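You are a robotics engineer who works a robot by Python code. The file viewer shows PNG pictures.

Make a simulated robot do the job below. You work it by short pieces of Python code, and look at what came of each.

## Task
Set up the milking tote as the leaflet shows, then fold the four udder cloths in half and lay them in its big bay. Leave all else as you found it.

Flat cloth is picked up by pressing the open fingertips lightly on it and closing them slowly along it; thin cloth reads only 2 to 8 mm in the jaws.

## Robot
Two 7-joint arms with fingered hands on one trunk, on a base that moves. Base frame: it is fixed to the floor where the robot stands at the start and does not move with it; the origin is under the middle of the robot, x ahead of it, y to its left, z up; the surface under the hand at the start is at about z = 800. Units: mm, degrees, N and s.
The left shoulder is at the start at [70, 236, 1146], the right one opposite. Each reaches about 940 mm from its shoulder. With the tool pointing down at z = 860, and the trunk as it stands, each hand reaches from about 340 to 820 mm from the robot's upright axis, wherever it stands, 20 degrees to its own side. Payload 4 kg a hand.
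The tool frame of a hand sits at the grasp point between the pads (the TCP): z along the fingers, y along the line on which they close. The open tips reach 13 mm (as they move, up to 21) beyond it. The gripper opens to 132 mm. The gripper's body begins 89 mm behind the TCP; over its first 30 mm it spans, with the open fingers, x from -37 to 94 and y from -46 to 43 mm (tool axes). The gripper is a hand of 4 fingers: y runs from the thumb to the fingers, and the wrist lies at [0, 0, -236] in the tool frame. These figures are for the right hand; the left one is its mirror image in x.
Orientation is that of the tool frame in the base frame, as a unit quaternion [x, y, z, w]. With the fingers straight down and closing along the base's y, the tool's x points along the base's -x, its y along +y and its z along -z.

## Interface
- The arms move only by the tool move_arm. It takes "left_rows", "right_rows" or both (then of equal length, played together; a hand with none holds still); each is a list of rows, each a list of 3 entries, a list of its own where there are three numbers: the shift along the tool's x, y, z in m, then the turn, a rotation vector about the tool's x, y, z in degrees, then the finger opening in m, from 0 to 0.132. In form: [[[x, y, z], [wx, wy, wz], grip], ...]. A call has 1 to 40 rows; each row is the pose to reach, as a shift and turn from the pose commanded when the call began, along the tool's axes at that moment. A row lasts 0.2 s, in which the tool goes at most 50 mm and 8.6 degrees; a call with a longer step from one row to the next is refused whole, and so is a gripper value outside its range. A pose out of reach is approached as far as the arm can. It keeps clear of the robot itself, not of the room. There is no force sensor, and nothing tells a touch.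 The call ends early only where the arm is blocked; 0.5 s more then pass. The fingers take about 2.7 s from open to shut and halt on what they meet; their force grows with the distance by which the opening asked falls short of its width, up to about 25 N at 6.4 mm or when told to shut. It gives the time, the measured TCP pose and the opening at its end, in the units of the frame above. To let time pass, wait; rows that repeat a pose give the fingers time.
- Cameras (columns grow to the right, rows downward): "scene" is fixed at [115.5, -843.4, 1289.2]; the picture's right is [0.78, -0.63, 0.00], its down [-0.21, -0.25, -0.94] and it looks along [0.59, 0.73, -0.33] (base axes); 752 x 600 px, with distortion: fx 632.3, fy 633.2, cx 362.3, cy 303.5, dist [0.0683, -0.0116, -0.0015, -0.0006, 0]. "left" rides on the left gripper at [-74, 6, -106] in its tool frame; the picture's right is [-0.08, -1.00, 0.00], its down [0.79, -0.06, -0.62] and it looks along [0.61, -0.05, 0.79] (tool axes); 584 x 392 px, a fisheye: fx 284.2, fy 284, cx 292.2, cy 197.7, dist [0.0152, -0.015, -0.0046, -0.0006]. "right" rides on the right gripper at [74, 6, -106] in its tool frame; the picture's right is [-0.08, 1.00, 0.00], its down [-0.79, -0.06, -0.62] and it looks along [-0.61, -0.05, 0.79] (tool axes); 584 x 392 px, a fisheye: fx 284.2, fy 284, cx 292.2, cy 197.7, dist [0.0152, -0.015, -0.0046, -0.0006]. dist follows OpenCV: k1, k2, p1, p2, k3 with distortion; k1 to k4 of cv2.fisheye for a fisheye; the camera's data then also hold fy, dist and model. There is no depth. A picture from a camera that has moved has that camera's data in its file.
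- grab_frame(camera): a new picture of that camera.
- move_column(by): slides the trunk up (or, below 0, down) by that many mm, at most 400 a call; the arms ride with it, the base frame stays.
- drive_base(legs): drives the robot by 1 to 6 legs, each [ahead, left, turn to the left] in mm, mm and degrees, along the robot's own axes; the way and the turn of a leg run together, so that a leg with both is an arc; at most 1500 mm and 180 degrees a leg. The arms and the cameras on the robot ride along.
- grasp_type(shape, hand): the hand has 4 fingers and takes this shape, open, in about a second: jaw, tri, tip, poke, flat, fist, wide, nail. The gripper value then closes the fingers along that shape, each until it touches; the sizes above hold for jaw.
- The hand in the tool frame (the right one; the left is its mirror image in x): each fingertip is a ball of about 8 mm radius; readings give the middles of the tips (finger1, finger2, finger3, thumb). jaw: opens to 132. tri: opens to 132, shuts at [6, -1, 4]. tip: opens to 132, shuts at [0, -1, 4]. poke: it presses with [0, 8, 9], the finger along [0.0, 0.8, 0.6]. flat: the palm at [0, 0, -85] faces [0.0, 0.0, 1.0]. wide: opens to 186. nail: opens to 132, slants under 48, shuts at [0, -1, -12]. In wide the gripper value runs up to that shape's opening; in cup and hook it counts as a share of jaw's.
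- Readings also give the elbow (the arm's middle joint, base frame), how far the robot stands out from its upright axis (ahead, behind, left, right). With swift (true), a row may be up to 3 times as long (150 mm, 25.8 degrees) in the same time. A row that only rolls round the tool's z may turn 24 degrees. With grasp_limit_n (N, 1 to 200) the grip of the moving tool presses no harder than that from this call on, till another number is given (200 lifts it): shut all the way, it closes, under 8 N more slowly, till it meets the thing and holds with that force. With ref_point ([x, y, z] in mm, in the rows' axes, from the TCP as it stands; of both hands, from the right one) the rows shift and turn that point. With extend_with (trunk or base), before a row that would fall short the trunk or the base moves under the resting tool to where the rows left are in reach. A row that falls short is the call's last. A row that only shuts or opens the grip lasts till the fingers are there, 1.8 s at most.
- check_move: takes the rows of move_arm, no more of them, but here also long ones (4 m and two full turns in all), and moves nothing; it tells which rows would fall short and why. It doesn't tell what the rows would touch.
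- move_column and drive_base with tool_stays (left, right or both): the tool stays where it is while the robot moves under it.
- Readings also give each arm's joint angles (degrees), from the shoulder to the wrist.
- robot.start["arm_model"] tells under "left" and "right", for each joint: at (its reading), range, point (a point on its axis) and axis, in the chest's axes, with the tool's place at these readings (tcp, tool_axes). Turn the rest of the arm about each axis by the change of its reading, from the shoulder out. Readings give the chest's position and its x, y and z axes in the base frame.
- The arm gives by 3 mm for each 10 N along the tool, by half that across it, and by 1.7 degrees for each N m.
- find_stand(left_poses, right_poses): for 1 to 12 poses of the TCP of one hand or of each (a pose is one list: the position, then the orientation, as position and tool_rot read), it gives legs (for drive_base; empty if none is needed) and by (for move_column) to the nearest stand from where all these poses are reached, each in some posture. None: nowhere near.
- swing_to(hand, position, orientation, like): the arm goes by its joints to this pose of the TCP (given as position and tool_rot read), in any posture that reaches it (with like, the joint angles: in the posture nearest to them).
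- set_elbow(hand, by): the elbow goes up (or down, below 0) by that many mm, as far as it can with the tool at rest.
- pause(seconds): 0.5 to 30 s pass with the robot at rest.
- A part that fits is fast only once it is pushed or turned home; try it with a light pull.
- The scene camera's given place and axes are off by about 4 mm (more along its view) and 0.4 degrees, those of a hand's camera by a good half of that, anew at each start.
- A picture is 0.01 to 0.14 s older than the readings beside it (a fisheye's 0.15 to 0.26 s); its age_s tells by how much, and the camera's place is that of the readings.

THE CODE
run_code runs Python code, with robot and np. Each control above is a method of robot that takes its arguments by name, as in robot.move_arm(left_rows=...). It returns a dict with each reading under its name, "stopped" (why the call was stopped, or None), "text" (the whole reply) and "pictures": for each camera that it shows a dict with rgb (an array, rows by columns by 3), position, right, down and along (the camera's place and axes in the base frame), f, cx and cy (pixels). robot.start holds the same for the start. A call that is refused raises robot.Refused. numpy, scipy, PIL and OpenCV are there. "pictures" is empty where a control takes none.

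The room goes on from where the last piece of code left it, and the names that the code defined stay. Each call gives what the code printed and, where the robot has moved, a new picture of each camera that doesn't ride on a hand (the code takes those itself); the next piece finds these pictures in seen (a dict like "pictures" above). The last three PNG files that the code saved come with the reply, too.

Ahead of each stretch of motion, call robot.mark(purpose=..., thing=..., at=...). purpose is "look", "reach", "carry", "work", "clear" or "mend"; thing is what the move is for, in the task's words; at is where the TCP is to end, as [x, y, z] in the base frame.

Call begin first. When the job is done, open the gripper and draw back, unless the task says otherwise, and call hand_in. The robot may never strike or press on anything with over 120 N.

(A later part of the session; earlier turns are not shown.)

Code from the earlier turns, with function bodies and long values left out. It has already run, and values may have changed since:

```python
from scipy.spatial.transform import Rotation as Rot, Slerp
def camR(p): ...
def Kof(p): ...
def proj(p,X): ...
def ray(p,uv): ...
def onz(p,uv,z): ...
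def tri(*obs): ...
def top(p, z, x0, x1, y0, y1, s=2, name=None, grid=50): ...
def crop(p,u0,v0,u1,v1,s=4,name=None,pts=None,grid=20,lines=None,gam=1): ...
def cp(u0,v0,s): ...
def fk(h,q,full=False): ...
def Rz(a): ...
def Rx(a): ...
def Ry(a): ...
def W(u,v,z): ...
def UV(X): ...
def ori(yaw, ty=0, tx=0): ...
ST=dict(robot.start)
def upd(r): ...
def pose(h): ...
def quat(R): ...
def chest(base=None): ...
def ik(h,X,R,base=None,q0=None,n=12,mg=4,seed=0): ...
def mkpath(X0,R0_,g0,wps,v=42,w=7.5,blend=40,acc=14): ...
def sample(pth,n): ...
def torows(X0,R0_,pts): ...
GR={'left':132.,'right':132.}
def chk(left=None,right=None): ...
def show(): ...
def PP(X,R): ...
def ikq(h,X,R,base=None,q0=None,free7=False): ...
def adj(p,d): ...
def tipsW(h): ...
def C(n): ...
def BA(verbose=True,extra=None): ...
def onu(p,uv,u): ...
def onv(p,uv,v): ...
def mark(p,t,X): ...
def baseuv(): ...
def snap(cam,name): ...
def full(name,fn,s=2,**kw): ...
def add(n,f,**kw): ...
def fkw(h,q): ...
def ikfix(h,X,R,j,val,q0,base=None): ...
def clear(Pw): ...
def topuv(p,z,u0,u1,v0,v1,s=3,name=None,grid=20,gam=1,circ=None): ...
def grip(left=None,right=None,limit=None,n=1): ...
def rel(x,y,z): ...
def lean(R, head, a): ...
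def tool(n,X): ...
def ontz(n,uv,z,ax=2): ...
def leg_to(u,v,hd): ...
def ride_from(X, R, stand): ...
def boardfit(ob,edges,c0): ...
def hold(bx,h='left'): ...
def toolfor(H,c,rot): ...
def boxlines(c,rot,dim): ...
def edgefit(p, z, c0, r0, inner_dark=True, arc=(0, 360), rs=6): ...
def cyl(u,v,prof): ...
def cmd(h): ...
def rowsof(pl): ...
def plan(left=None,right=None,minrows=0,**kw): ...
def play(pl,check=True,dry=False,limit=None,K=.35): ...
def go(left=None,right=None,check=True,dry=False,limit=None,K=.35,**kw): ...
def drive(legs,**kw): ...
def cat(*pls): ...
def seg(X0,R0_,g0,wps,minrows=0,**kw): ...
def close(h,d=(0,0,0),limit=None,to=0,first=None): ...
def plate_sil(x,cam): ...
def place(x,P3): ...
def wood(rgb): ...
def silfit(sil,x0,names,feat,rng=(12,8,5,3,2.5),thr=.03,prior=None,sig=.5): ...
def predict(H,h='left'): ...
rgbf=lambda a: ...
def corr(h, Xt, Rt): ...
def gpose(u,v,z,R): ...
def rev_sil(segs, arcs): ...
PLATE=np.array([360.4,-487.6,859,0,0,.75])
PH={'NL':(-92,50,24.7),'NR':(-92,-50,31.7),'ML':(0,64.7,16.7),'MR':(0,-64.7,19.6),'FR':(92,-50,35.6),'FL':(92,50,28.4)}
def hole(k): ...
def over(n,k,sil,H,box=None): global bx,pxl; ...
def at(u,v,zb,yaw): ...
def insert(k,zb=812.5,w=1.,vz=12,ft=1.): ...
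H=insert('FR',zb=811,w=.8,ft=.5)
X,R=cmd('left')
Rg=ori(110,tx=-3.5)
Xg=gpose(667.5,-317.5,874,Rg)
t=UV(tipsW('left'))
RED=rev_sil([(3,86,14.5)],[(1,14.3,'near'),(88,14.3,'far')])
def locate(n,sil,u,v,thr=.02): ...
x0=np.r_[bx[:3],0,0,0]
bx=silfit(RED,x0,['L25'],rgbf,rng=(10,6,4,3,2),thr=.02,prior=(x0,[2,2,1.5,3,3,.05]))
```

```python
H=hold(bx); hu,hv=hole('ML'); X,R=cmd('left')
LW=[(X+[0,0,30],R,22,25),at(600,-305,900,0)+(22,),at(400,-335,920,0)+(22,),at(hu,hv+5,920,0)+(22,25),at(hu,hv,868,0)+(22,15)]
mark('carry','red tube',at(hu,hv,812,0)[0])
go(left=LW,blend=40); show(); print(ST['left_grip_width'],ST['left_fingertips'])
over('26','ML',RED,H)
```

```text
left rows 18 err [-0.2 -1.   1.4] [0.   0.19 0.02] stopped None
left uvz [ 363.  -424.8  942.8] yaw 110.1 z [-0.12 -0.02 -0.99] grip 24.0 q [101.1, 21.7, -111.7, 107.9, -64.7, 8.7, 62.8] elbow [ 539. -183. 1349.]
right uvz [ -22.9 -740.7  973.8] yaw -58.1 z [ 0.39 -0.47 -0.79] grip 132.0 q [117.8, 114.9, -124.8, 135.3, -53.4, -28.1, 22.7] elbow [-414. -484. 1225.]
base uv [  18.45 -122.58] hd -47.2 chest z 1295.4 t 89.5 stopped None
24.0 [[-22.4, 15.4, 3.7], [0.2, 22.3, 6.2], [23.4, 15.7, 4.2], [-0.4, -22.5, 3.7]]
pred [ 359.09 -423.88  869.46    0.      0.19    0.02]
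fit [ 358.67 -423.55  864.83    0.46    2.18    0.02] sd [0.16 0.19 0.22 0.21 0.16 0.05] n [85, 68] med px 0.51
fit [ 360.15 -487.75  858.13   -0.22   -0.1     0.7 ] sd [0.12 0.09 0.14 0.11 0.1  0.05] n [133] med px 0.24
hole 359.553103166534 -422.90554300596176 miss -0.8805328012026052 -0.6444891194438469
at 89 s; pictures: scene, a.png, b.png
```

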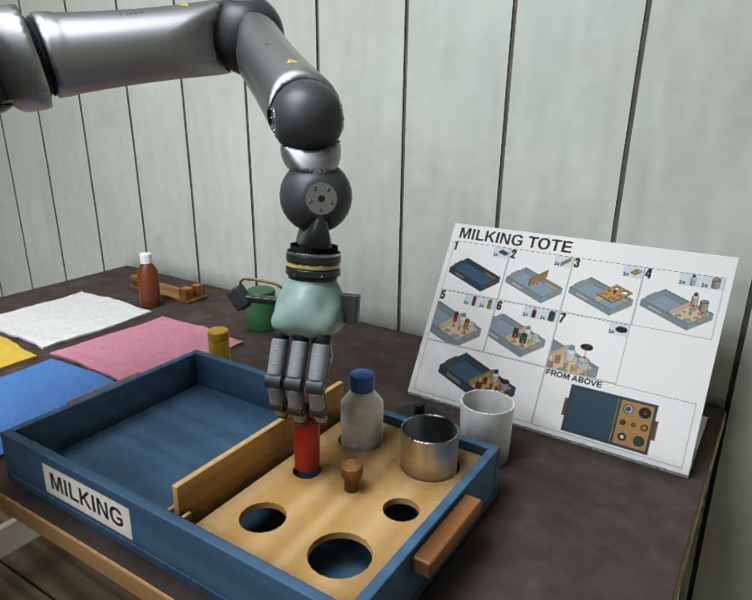

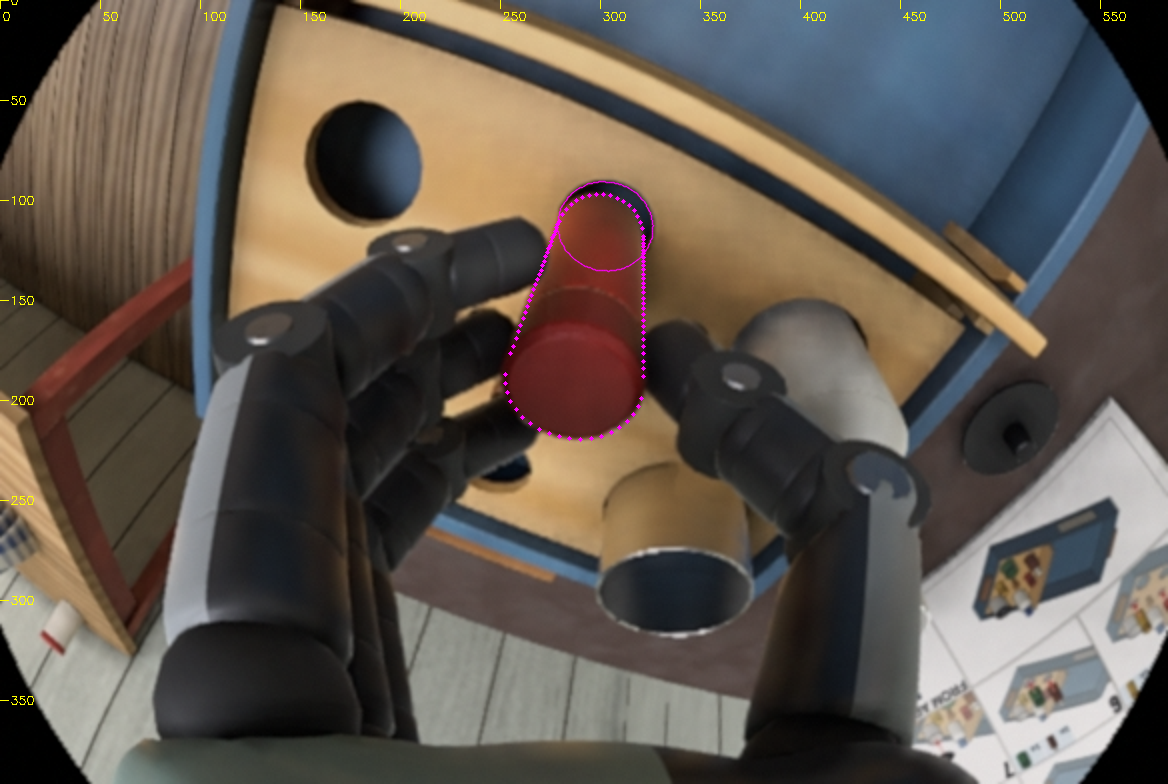

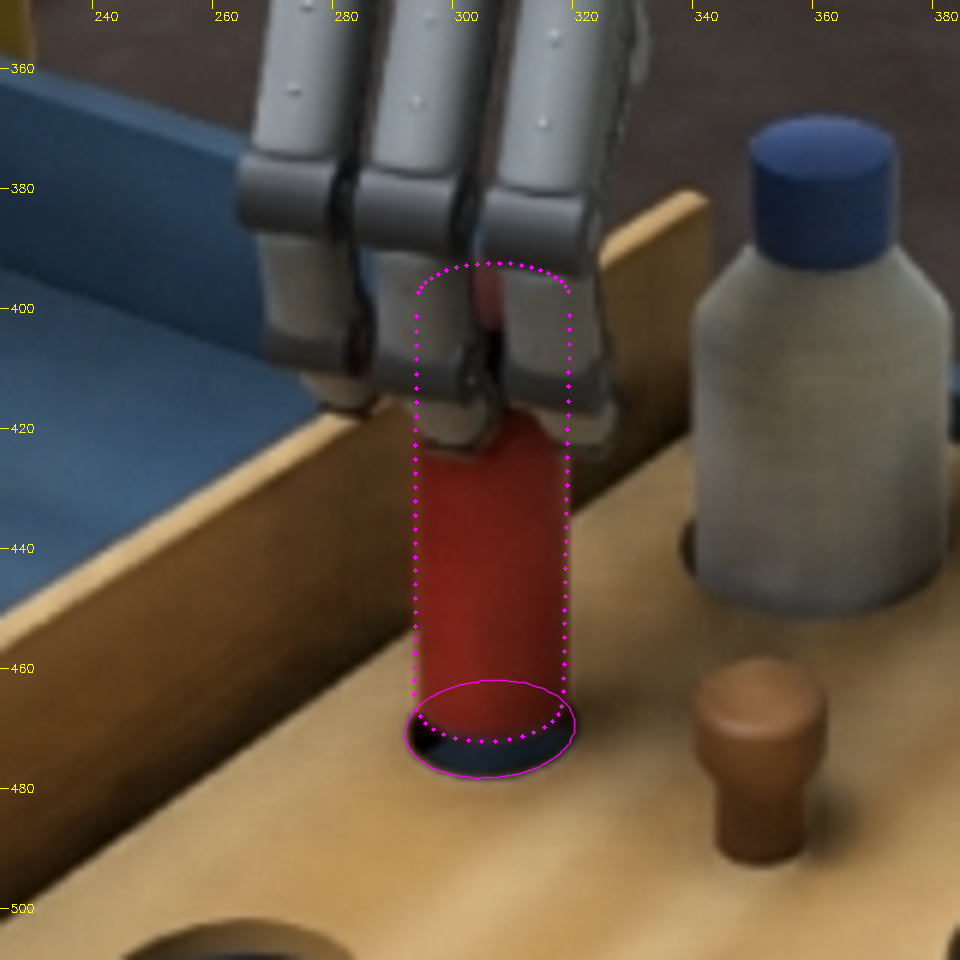

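```python
def insert(k,zb=812.5,w=1.,vz=12,ft=1.):
    b=bx.copy(); Rb=Rot.from_rotvec(np.radians(b[3:6])).as_matrix(); ax=np.cross(Rb[:,2],[0,0,1]); print('tilt',np.degrees(ax))
    rot=np.degrees((Rot.from_rotvec(ax*ft)*Rot.from_matrix(Rb)).as_rotvec()); g=GR['left']
    H=hold(b); pl=w*pxl+(1-w)*PLATE
    hu,hv=(pl[:3]+Rz(pl[5])@np.array([PH[k][0],PH[k][1],0]))[:2]
    A=corr('left',*toolfor(H,(hu,hv,861.5),rot)); B=corr('left',*toolfor(H,(hu,hv,zb),rot))
    print('shift',UV(A[0]-cmd('left')[0]))
    go(left=[A+(g,5),B+(g,vz)],blend=4,K=0); return H
H=insert('ML',zb=811,w=.8,ft=.8); show()
snap('left','L27'); snap('scene','S27'); print(predict(H))
full('L27','a.png'); crop(C('S27'),220,340,420,520,5,'b.png',lines=cyl(*hole('ML'),[(901,14.5)]))
```

```text
tilt [-0.46 -2.18  0.  ]
shift [-1.65  1.03 -3.23]
left rows 7 err [-1.1 -0.9  1.3] [ 0.02 -0.01 -0.05] stopped None
left uvz [ 360.4 -424.   889.4] yaw 110.0 z [-0.09 -0.03 -1.  ] grip 24.2 q [95.7, 19.5, -114.6, 105.6, -62.2, 1.8, 61.9] elbow [ 536. -200. 1316.]
right uvz [ -23.  -740.7  973.8] yaw -58.1 z [ 0.39 -0.47 -0.79] grip 132.0 q [117.8, 114.9, -124.8, 135.3, -53.4, -28.1, 22.7] elbow [-414. -484. 1225.]
base uv [  18.45 -122.58] hd -47.2 chest z 1295.4 t 91.4 stopped None
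[ 358.64 -423.26  811.32    0.11    0.3    -0.04]
at 91 s; pictures: scene, a.png, b.png
```

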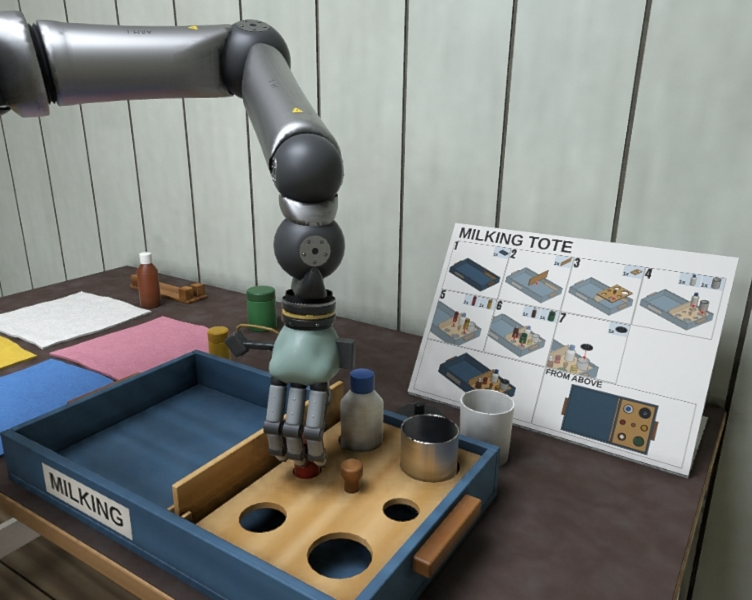

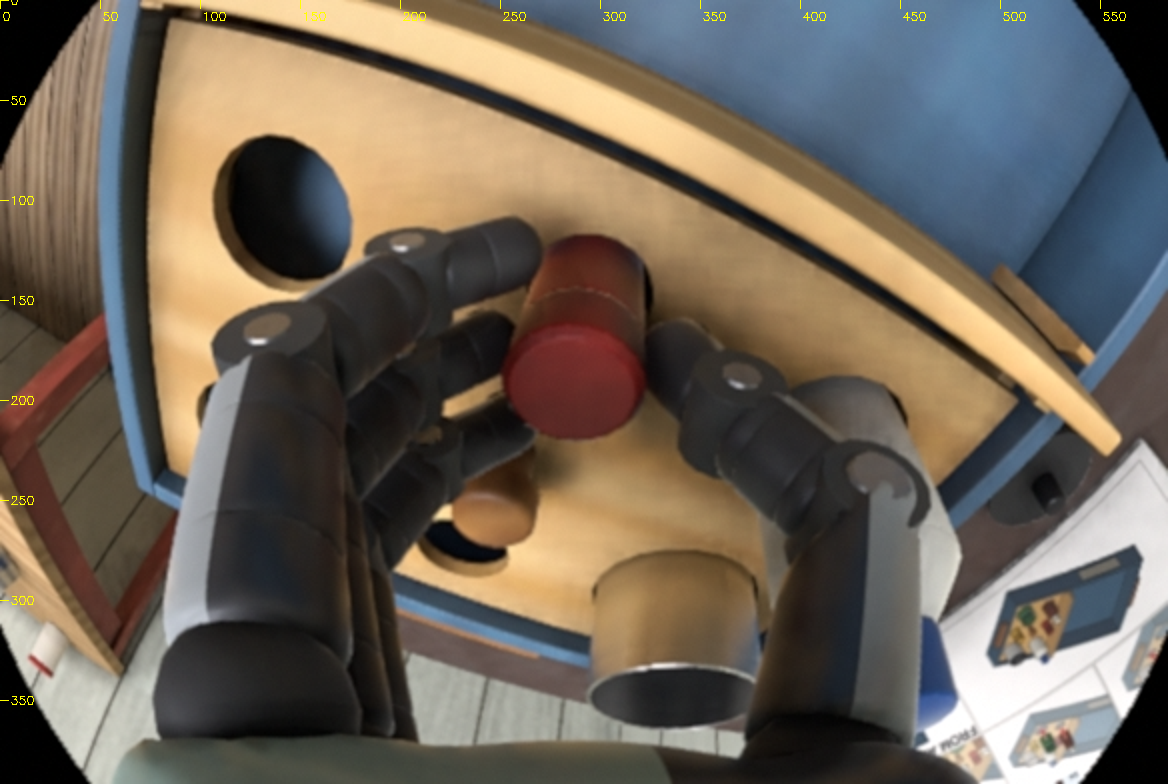

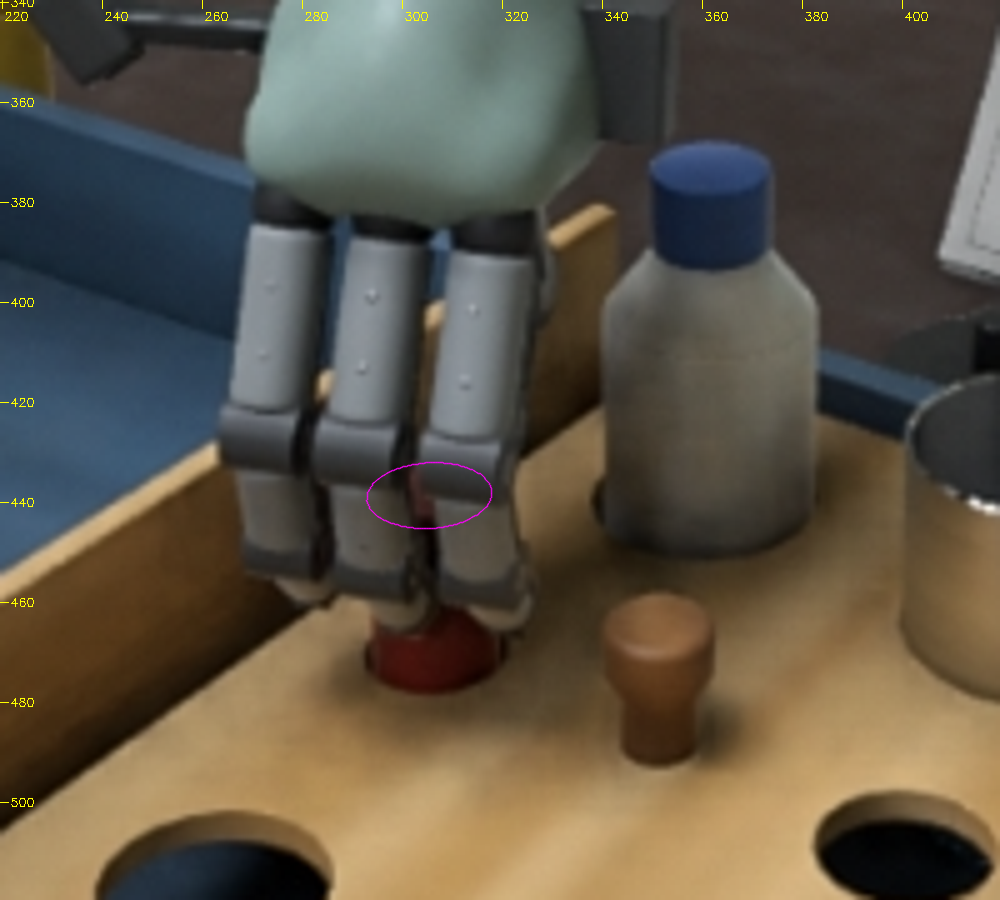

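```python
X,R=cmd('left')
Rg=ori(178,tx=-3.2); Xg=gpose(561.3,-61.5,875,Rg)
LW=[(X+[0,0,50],R,44,25),(W(430,-290,935),ori(135,tx=-3.2),54),(Xg+W(-3,-8,45),Rg,58,30),(Xg,Rg,58,15)]
if go(left=LW,dry=True):
    mark('clear','red tube',X+[0,0,50])
    play({'left':[(X+[0,0,1],R,33),(X+[0,0,3],R,43)]},check=False,K=0)
    mark('reach','yellow tube',Xg)
    go(left=LW); show()
    snap('left','L28'); snap('scene','S28'); print(UV(tipsW('left')))
    YEL=rev_sil([(3,85,17.5)],[(1,17.3,'near'),(87,17.3,'far')])
    bx,d=locate('L28',YEL,561.3,-61.5)
```

```text
rows 19 every row is in reach
left fingertips at the last pose, as now bent (base frame): [[538.0, 78.0, 875.0], [561.0, 80.0, 874.0], [582.0, 90.0, 876.0], [550.0, 122.0, 874.0]]
left rows 2 err [ 0.8 -0.3  2. ] [ 0.02 -0.01 -0.05] stopped None
left rows 19 err [ 0.9 -0.4  0.1] [-0.02  0.07 -0.01] stopped None
left uvz [562.2 -62.2 878.8] yaw 178.0 z [-0.   -0.06 -1.  ] grip 57.1 q [102.7, 93.8, -123.3, 124.8, -70.0, -11.5, 73.8] elbow [ 499.  219. 1278.]
right uvz [ -21.3 -741.5  975.2] yaw -58.1 z [ 0.39 -0.47 -0.79] grip 132.0 q [117.9, 114.6, -124.5, 135.2, -53.9, -27.8, 23.1] elbow [-410. -483. 1223.]
base uv [  18.45 -122.58] hd -47.2 chest z 1293.1 t 96.7 stopped None
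[[ 538.18  -98.3   875.9 ]
 [ 561.    -97.97  876.41]
 [ 583.63 -100.37  876.27]
 [ 563.59  -24.18  874.85]]
fit [561.54 -62.09 805.05  -0.13  -0.47  -0.  ] sd [0.12 0.08 0.23 0.08 0.17 0.05] n [91] med px 0.07
off [-0.76 -1.02]
at 97 s; pictures: scene, a.png
```

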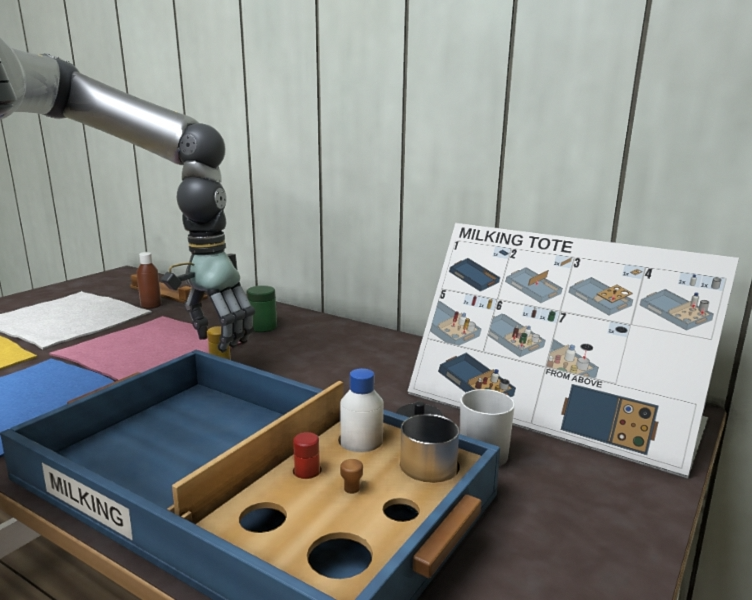

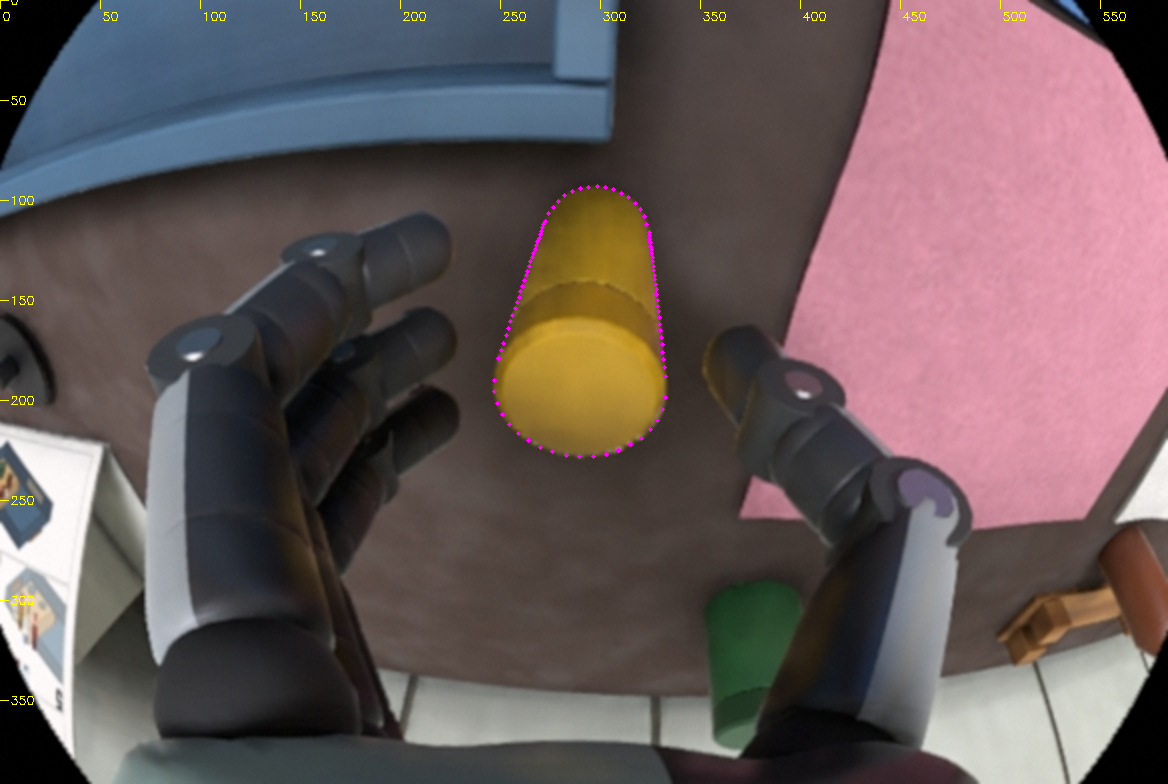

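```python
close('left',(-.3,-.8,0),to=28,first=46); print(ST['left_grip_width'],ST['left_fingertips'])
snap('left','L29'); x0=np.r_[bx[:3],0,0,0]
bx=silfit(YEL,x0,['L29'],rgbf,rng=(10,6,4,3,2),thr=.02,prior=(x0,[2,2,1.5,3,3,.05]))
bx[3:5]*=.5
H=hold(bx); hu,hv=hole('MR'); X,R=cmd('left')
LW=[(X+W(6,-4,22),R,28,25),at(580,-190,845,0)+(28,),at(565,-270,895,-5)+(28,),at(385,-340,925,-15)+(28,),at(hu,hv+12,922,-18)+(28,30),at(hu,hv,895,-18)+(28,20),at(hu,hv,870,-18)+(28,15)]
pl=plan(left=LW,blend=40)
print(np.array([UV(X+R@H[0]) for X,R,g in pl['left']]).round(0).tolist())
if 24<ST['left_grip_width']<36 and play(pl,dry=True):
    mark('carry','yellow tube',at(hu,hv,812,-18)[0])
    play(pl); show(); print(ST['left_grip_width'],ST['left_fingertips'])
    over('30','MR',YEL,H)
```

```text
left rows 3 err [ 0.8  0.3 -0.7] [-0.03 -0.07 -0.  ] stopped None
28.6 [[-23.2, 15.9, 2.3], [0.8, 27.1, 5.8], [22.6, 17.2, 2.7], [-0.4, -21.3, 1.9]]
fit [559.81 -60.97 805.91   4.54  -0.17  -0.  ] sd [0.14 0.09 0.36 0.12 0.25 0.05] n [76] med px 0.23
[[561.0, -63.0, 815.0], [566.0, -74.0, 828.0], [570.0, -107.0, 834.0], [575.0, -148.0, 840.0], [579.0, -188.0, 847.0], [574.0, -224.0, 866.0], [567.0, -257.0, 887.0], [541.0, -279.0, 899.0], [503.0, -294.0, 905.0], [466.0, -309.0, 912.0], [428.0, -323.0, 918.0], [394.0, -338.0, 923.0], [383.0, -361.0, 925.0], [379.0, -390.0, 924.0], [376.0, -419.0, 924.0], [372.0, -448.0, 923.0], [369.0, -477.0, 923.0], [365.0, -506.0, 923.0], [362.0, -532.0, 920.0], [361.0, -545.0, 909.0], [361.0, -551.0, 893.0], [361.0, -552.0, 879.0], [361.0, -552.0, 870.0]]
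rows 23 every row is in reach
left fingertips at the last pose, as now bent (base frame): [[482.0, -439.0, 941.0], [504.0, -452.0, 939.0], [528.0, -443.0, 942.0], [507.0, -404.0, 939.0]]
left rows 23 err [-1.7 -0.2  1.6] [ 0.04 -0.26  0.09] stopped None
left uvz [ 362.2 -552.   943.7] yaw 160.1 z [-0.03 -0.09 -1.  ] grip 28.9 q [99.8, 4.4, -112.0, 83.2, -64.6, 10.2, 107.4] elbow [ 473. -267. 1342.]
right uvz [ -21.8 -741.7  976.1] yaw -58.0 z [ 0.39 -0.47 -0.79] grip 132.0 q [117.8, 114.9, -124.7, 135.4, -53.6, -28.1, 22.9] elbow [-412. -481. 1221.]
base uv [  18.45 -122.58] hd -47.2 chest z 1295.1 t 104.0 stopped None
28.9 [[-22.8, 20.8, 5.1], [0.6, 24.7, 6.2], [22.3, 20.6, 5.2], [0.1, -23.8, 4.6]]
pred [ 359.85 -552.48  871.6     0.08   -0.25  -17.91]
fit [ 359.73 -555.38  866.77   -1.28    1.38  -17.91] sd [0.15 0.13 0.19 0.12 0.19 0.05] n [86, 79] med px 0.43
fit [ 359.76 -489.02  857.61    1.13    0.79    1.08] sd [0.14 0.18 0.28 0.27 0.15 0.08] n [82] med px 0.33
hole 361.24689683346594 -552.2944569940382 miss -1.5211959411133193 -3.0895097174247894
at 104 s; pictures: scene, a.png, b.png
```

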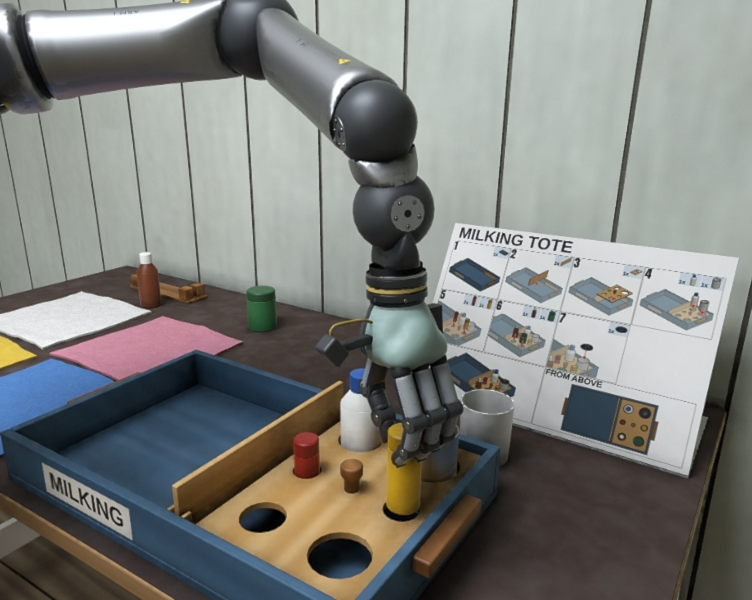

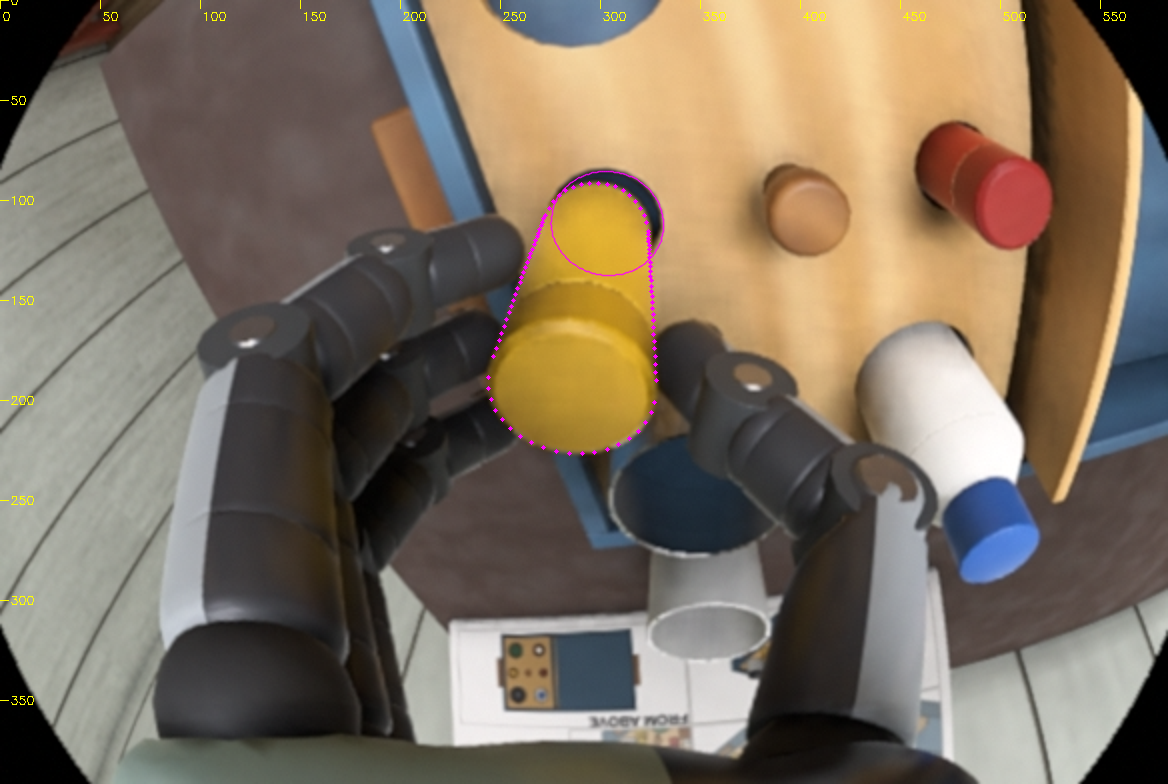

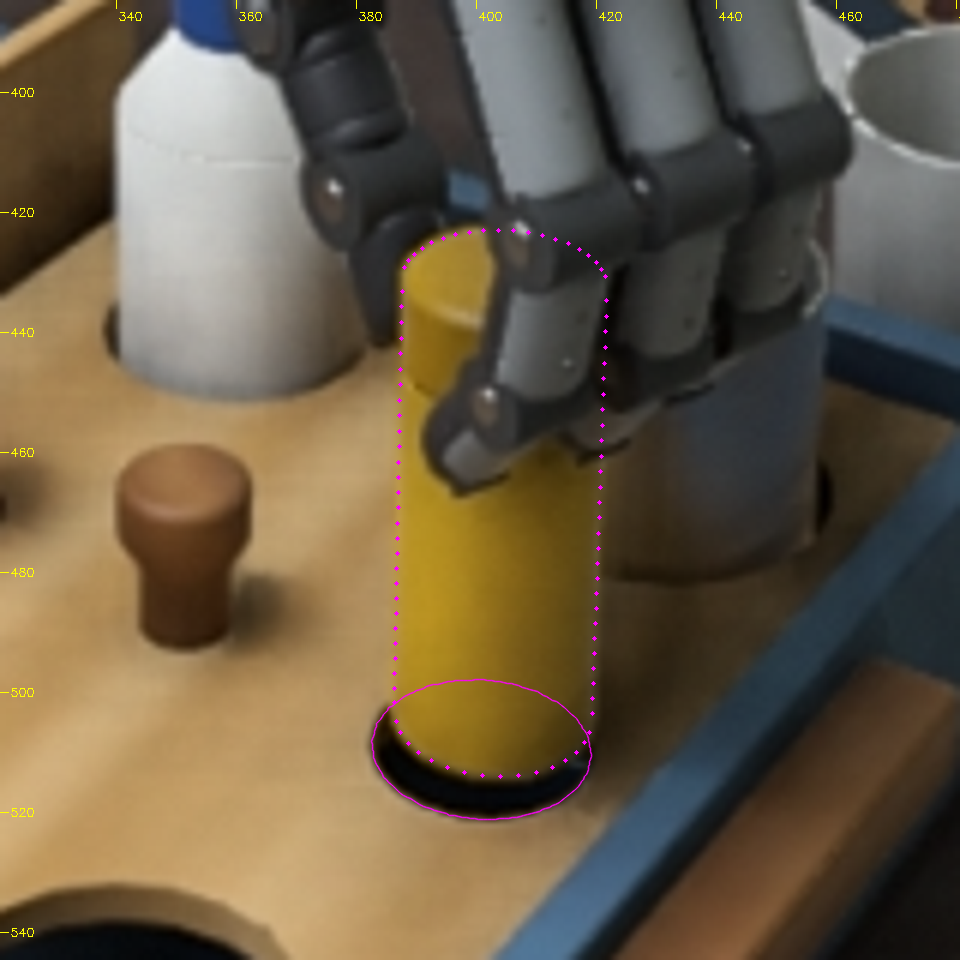

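```python
H=insert('MR',zb=811.5,w=.5,ft=.8); show()
snap('left','L31'); snap('scene','S31'); print(predict(H))
full('L31','a.png'); crop(C('S31'),310,380,510,560,5,'b.png',lines=cyl(*hole('MR'),[(900,17.5)]))
```

```text
tilt [ 1.04 -1.55  0.  ]
shift [-0.28  1.26 -5.19]
left rows 7 err [ 0.3 -1.9  2.2] [-0.19  0.02 -0.13] stopped None
left uvz [ 363.3 -552.5  889.7] yaw 159.8 z [-0.01 -0.08 -1.  ] grip 29.8 q [95.0, 1.6, -115.8, 78.9, -61.5, 7.4, 105.7] elbow [ 468. -282. 1312.]
right uvz [ -23.2 -742.   973.4] yaw -58.0 z [ 0.39 -0.47 -0.79] grip 132.0 q [117.8, 114.8, -124.9, 135.3, -53.4, -28.2, 22.7] elbow [-410. -481. 1221.]
base uv [  18.45 -122.58] hd -47.2 chest z 1295.8 t 106.0 stopped None
[ 362.23 -555.08  812.71   -0.49    0.43  -18.1 ]
at 106 s; pictures: scene, a.png, b.png
```

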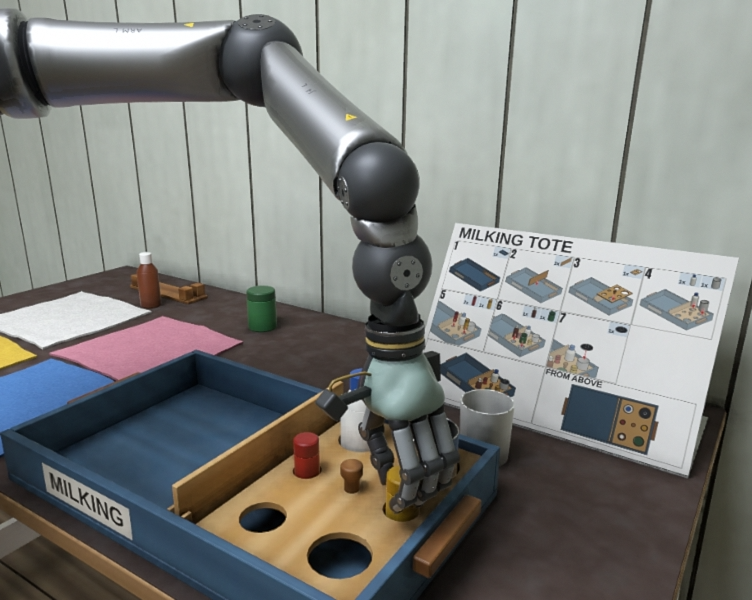

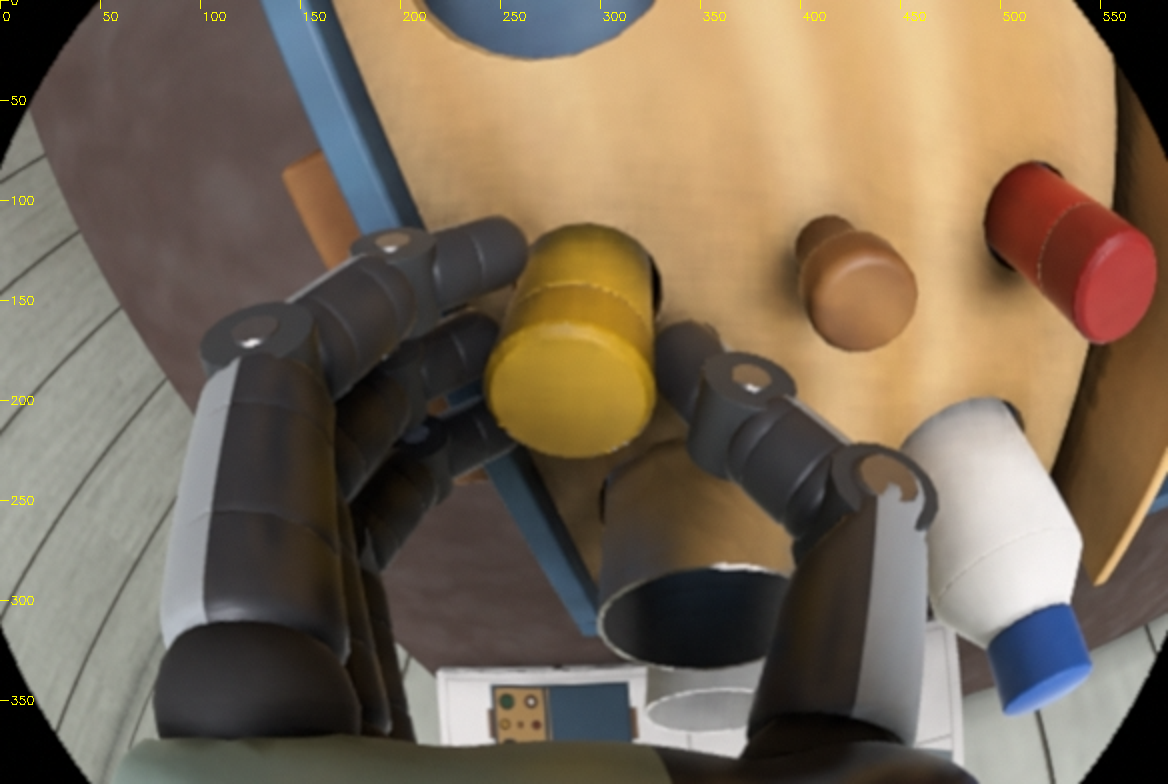

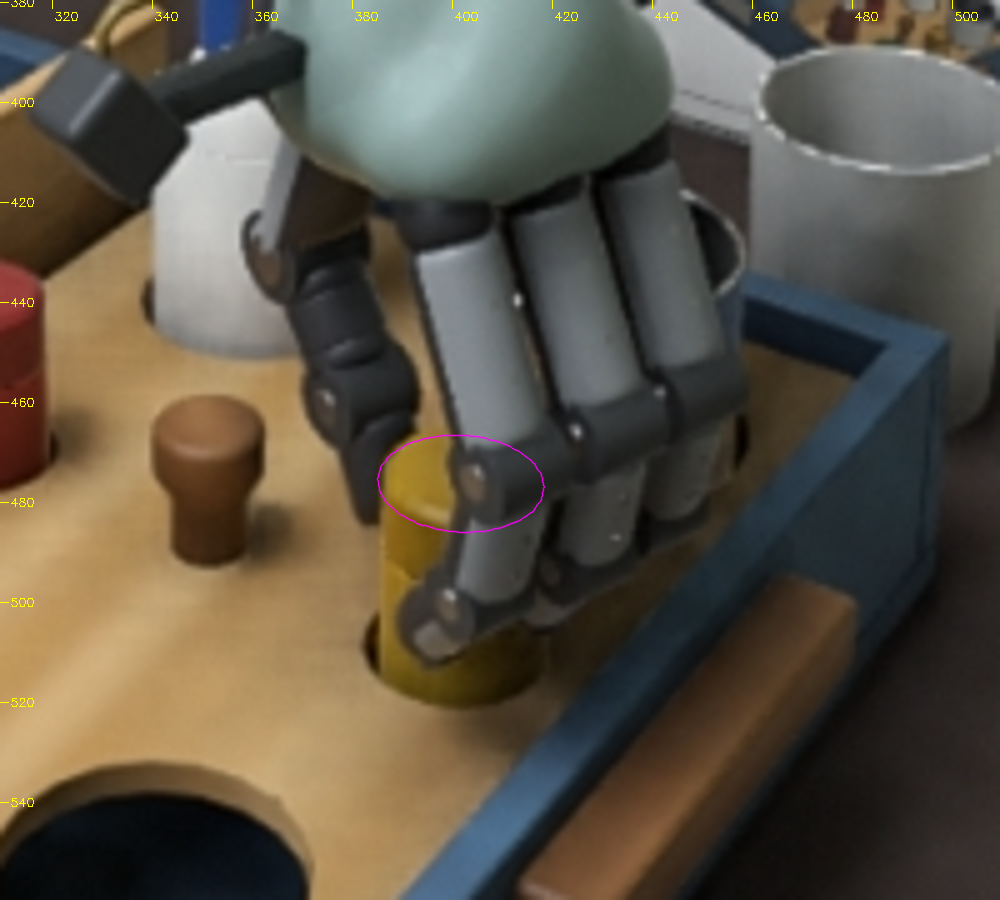

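```python
X,R=cmd('left')
Rg=ori(120,tx=-2.5); Xg=gpose(738.3,353,875,Rg)
LW=[(X+[0,0,55],R,48,25),(W(365,-400,945),R,56),(W(520,-150,935),ori(145,tx=-2.5),66),(W(700,150,935),Rg,72),(Xg+W(0,-8,68),Rg,72,30),(Xg,Rg,70,18)]
if go(left=LW,dry=True):
    mark('clear','yellow tube',X+[0,0,55])
    play({'left':[(X+[0,0,1],R,38),(X+[0,0,3],R,48)]},check=False,K=0)
    mark('reach','brown bottle',Xg)
    go(left=LW); show()
    snap('left','L32'); snap('scene','S32'); print(UV(tipsW('left')))
    BRN=rev_sil([(3,82,22.3),(104,121,12.6)],[(1,22,'near'),(123,12.3,'far'),(102,12.6,'near')])
    bx,d=locate('L32',BRN,738.3,353)
```

```text
rows 34 every row is in reach
left fingertips at the last pose, as now bent (base frame): [[576.0, 550.0, 873.0], [590.0, 531.0, 873.0], [610.0, 518.0, 873.0], [624.0, 567.0, 871.0]]
left rows 2 err [-1.7 -0.4  0.5] [-0.19  0.02 -0.13] stopped None
left rows 34 err [ 2.1  0.3 -1. ] [-0.25  0.19 -0.03] stopped None
left uvz [740.1 353.2 877.7] yaw 120.0 z [-0.04 -0.03 -1.  ] grip 70.1 q [41.1, 91.9, -89.0, 38.0, -59.7, 38.5, -57.2] elbow [ 502.  215. 1279.]
right uvz [ -20.2 -740.3  976.2] yaw -58.2 z [ 0.39 -0.47 -0.79] grip 132.0 q [118.9, 114.8, -125.4, 135.0, -54.0, -28.0, 22.8] elbow [-411. -482. 1220.]
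base uv [  18.45 -122.58] hd -47.2 chest z 1294.5 t 114.2 stopped None
[[690.96 351.58 874.56]
 [702.87 331.67 874.09]
 [714.   311.88 875.25]
 [778.6  376.72 872.1 ]]
fit [737.11 355.96 802.72   0.36   0.31  -0.  ] sd [0.14 0.23 0.14 0.15 0.09 0.05] n [107] med px 0.27
off [-3.62  1.76]
at 114 s; pictures: scene, a.png
```

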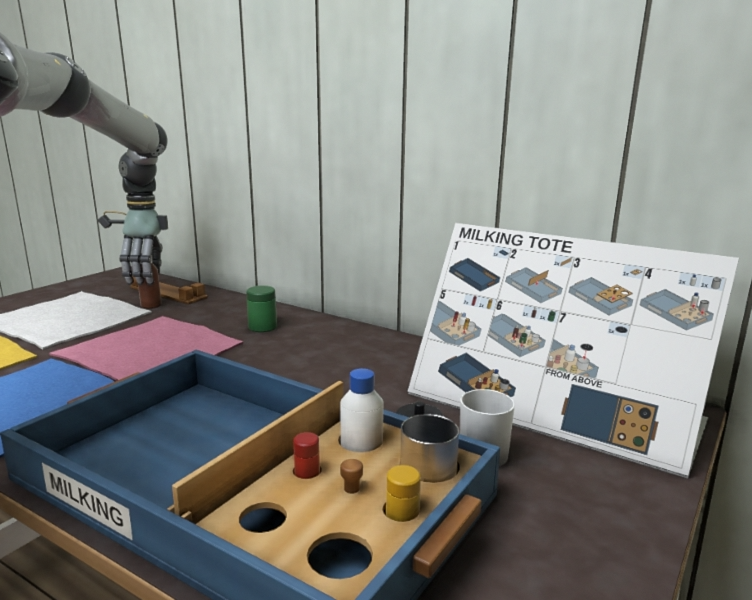

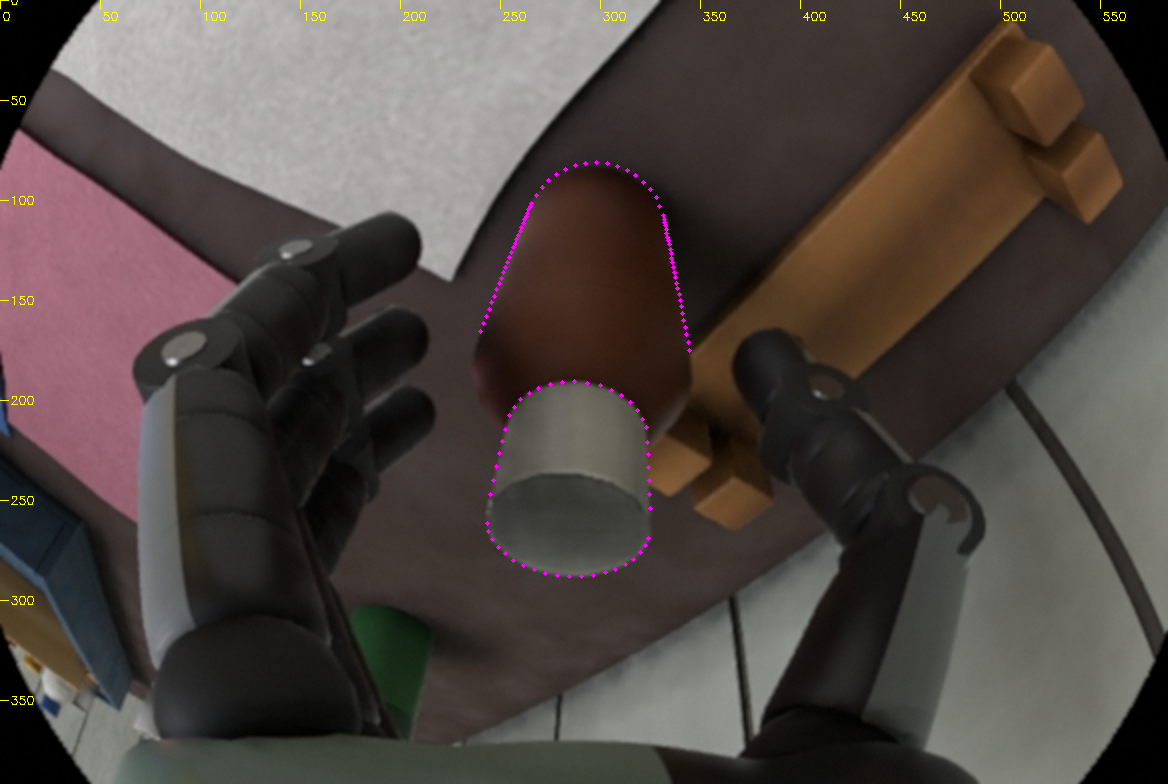

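```python
close('left',(-2.4,0,0),limit=14); print(ST['left_grip_width'],ST['left_fingertips'])
snap('left','L33'); x0=np.r_[bx[:3],0,0,0]
bx=silfit(BRN,x0,['L33'],rgbf,rng=(10,6,4,3,2),thr=.02,prior=(x0,[2,2,1.5,2,2,.05])); bx[3:5]*=.7
H=hold(bx); hu,hv=hole('NL'); X,R=cmd('left')
LW=[(X+W(-2,-4,25),R,0,25),at(660,100,832,0)+(0,),at(630,-130,840,0)+(0,),at(575,-255,897,-5)+(0,),at(300,-345,925,-15)+(0,),at(hu+2,hv+6,920,-15)+(0,30),at(hu,hv,895,-15)+(0,20),at(hu,hv,869,-15)+(0,15)]
pl=plan(left=LW,blend=45)
print(np.array([UV(X+R@H[0]) for X,R,g in pl['left']]).round(0).tolist())
if 28<ST['left_grip_width']<48 and play(pl,dry=True):
    mark('carry','brown bottle',at(hu,hv,812,-15)[0])
    play(pl); show(); print(ST['left_grip_width'],ST['left_fingertips'])
    over('34','NL',BRN,H)
```

```text
left rows 3 err [ 0.4 -0.1 -1.6] [-0.16  0.12 -0.02] stopped None
36.0 [[-23.1, 16.5, 6.4], [-0.2, 28.7, 5.4], [22.5, 15.6, 6.8], [0.3, -34.1, 4.2]]
fit [737.28 356.82 803.17   0.02  -0.04  -0.  ] sd [0.16 0.16 0.14 0.11 0.09 0.05] n [92] med px 0.24
[[736.0, 356.0, 813.0], [733.0, 346.0, 826.0], [724.0, 317.0, 830.0], [713.0, 278.0, 830.0], [701.0, 239.0, 831.0], [689.0, 199.0, 831.0], [678.0, 160.0, 831.0], [666.0, 121.0, 832.0], [658.0, 81.0, 833.0], [652.0, 41.0, 834.0], [647.0, 0.0, 835.0], [642.0, -40.0, 837.0], [636.0, -80.0, 838.0], [631.0, -120.0, 840.0], [618.0, -157.0, 852.0], [603.0, -191.0, 868.0], [588.0, -225.0, 884.0], [568.0, -255.0, 897.0], [531.0, -269.0, 901.0], [493.0, -282.0, 905.0], [454.0, -295.0, 909.0], [416.0, -307.0, 913.0], [377.0, -320.0, 917.0], [339.0, -332.0, 921.0], [306.0, -346.0, 924.0], [292.0, -369.0, 924.0], [282.0, -397.0, 922.0], [273.0, -422.0, 919.0], [269.0, -434.0, 908.0], [268.0, -438.0, 892.0], [268.0, -439.0, 878.0], [268.0, -439.0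, 869.0]]
rows 32 every row is in reach
left fingertips at the last pose, as now bent (base frame): [[355.0, -337.0, 936.0], [356.0, -363.0, 938.0], [380.0, -376.0, 936.0], [410.0, -330.0, 936.0]]
left rows 32 err [ 0.8 -0.1 -1.7] [-0.01 -0.   -0.03] stopped None
left uvz [ 267.1 -442.6  940.9] yaw 104.9 z [-0.05 -0.01 -1.  ] grip 33.1 q [101.2, 6.3, -109.2, 109.2, -66.7, 5.2, 74.1] elbow [ 485. -256. 1351.]
right uvz [ -21.4 -740.1  974.3] yaw -58.0 z [ 0.39 -0.47 -0.79] grip 132.0 q [118.7, 115.0, -125.0, 135.4, -54.3, -28.1, 23.0] elbow [-413. -482. 1217.]
base uv [  18.45 -122.58] hd -47.2 chest z 1294.2 t 123.3 stopped None
33.1 [[-23.0, 13.5, 5.2], [0.0, 26.8, 5.8], [23.1, 15.5, 5.1], [-0.1, -31.3, 3.5]]
pred [ 268.54 -438.91  867.27   -0.01   -0.    -15.03]
fit [ 267.71 -440.94  866.2     1.27    0.23  -15.03] sd [0.13 0.14 0.13 0.1  0.09 0.05] n [86, 89] med px 0.48
fit [ 361.01 -487.24  856.5    -0.27   -0.15    0.67] sd [0.12 0.09 0.23 0.14 0.15 0.06] n [120] med px 0.25
hole 267.7534020846241 -438.8085264138634 miss -0.04642259754263023 -2.1306078095802263
at 123 s; pictures: scene, a.png, b.png
```

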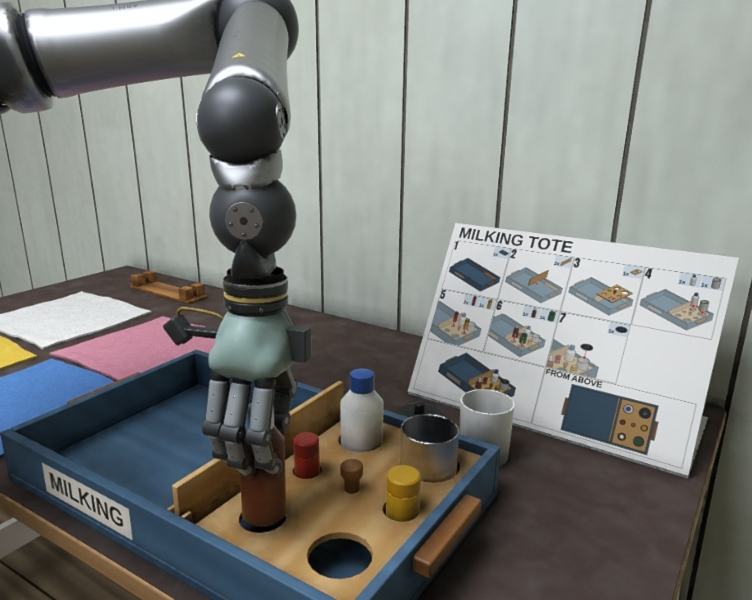

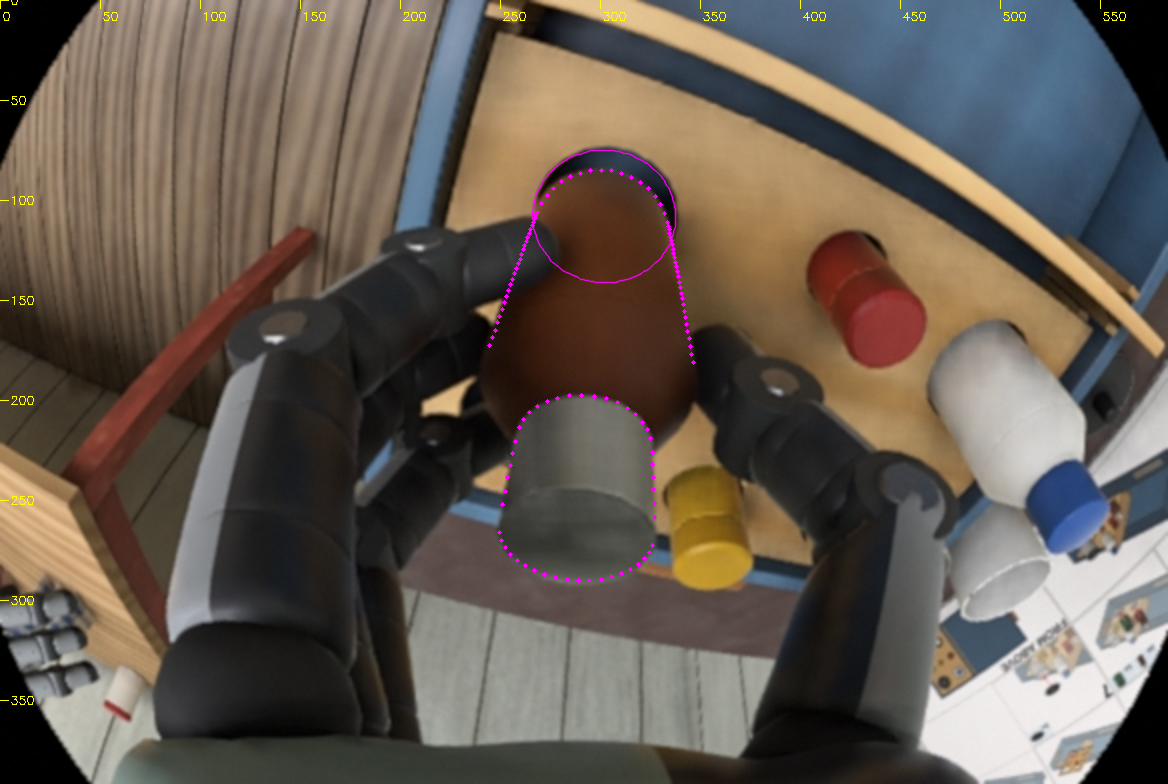

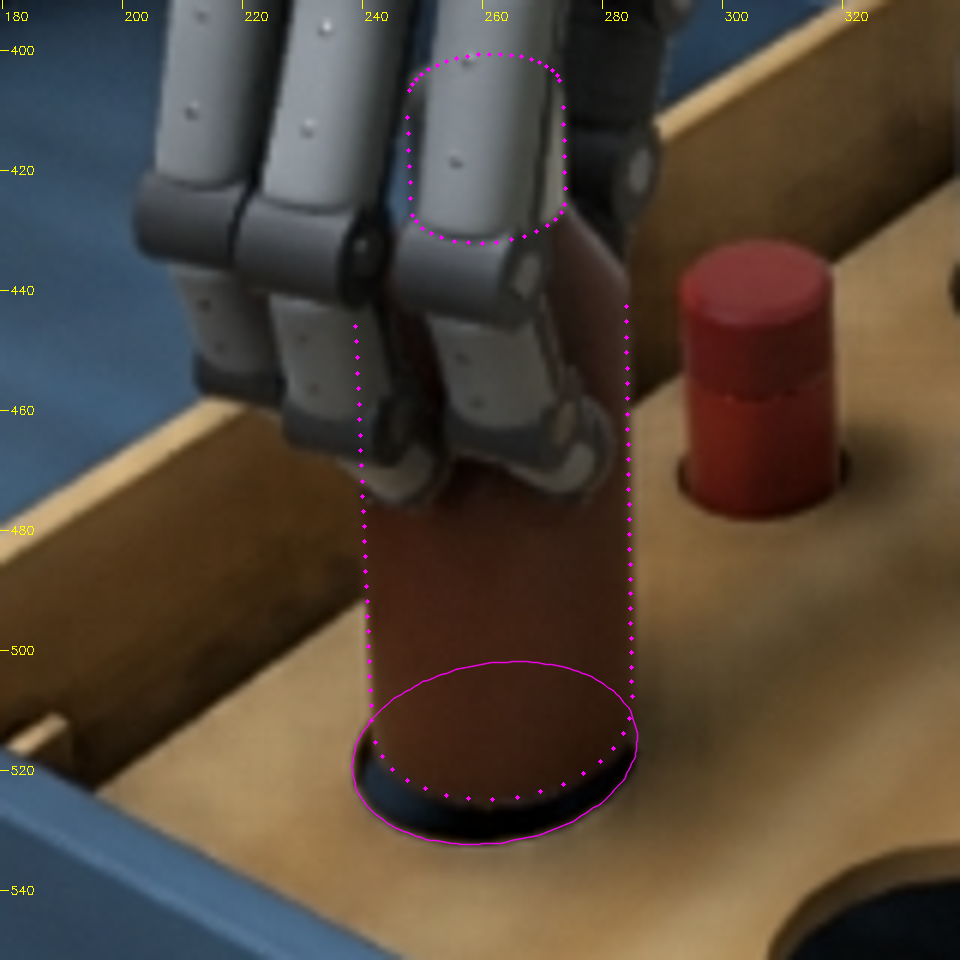

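```python
H=insert('NL',zb=811.5,w=.5,ft=.8); show()
snap('left','L35'); snap('scene','S35'); print(predict(H))
full('L35','a.png'); crop(C('S35'),180,400,380,580,5,'b.png',lines=cyl(*hole('NL'),[(936,12.5)]))
```

```text
tilt [-1.29 -0.06  0.  ]
shift [ 0.32  3.72 -4.68]
left rows 6 err [-1.   0.2  0.3] [-0.03 -0.02 -0.1 ] stopped None
left uvz [ 265.9 -438.6  887.6] yaw 104.8 z [-0.05 -0.03 -1.  ] grip 33.1 q [96.5, 5.4, -114.1, 107.7, -62.5, -1.1, 72.6] elbow [ 481. -266. 1321.]
right uvz [ -21.5 -739.9  974.6] yaw -58.0 z [ 0.4  -0.47 -0.79] grip 132.0 q [118.7, 115.0, -124.7, 135.5, -54.6, -27.9, 23.3] elbow [-410. -482. 1218.]
base uv [  18.45 -122.58] hd -47.2 chest z 1292.1 t 124.9 stopped None
[ 266.59 -438.31  812.88    0.23    0.03  -15.11]
at 125 s; pictures: scene, a.png, b.png
```

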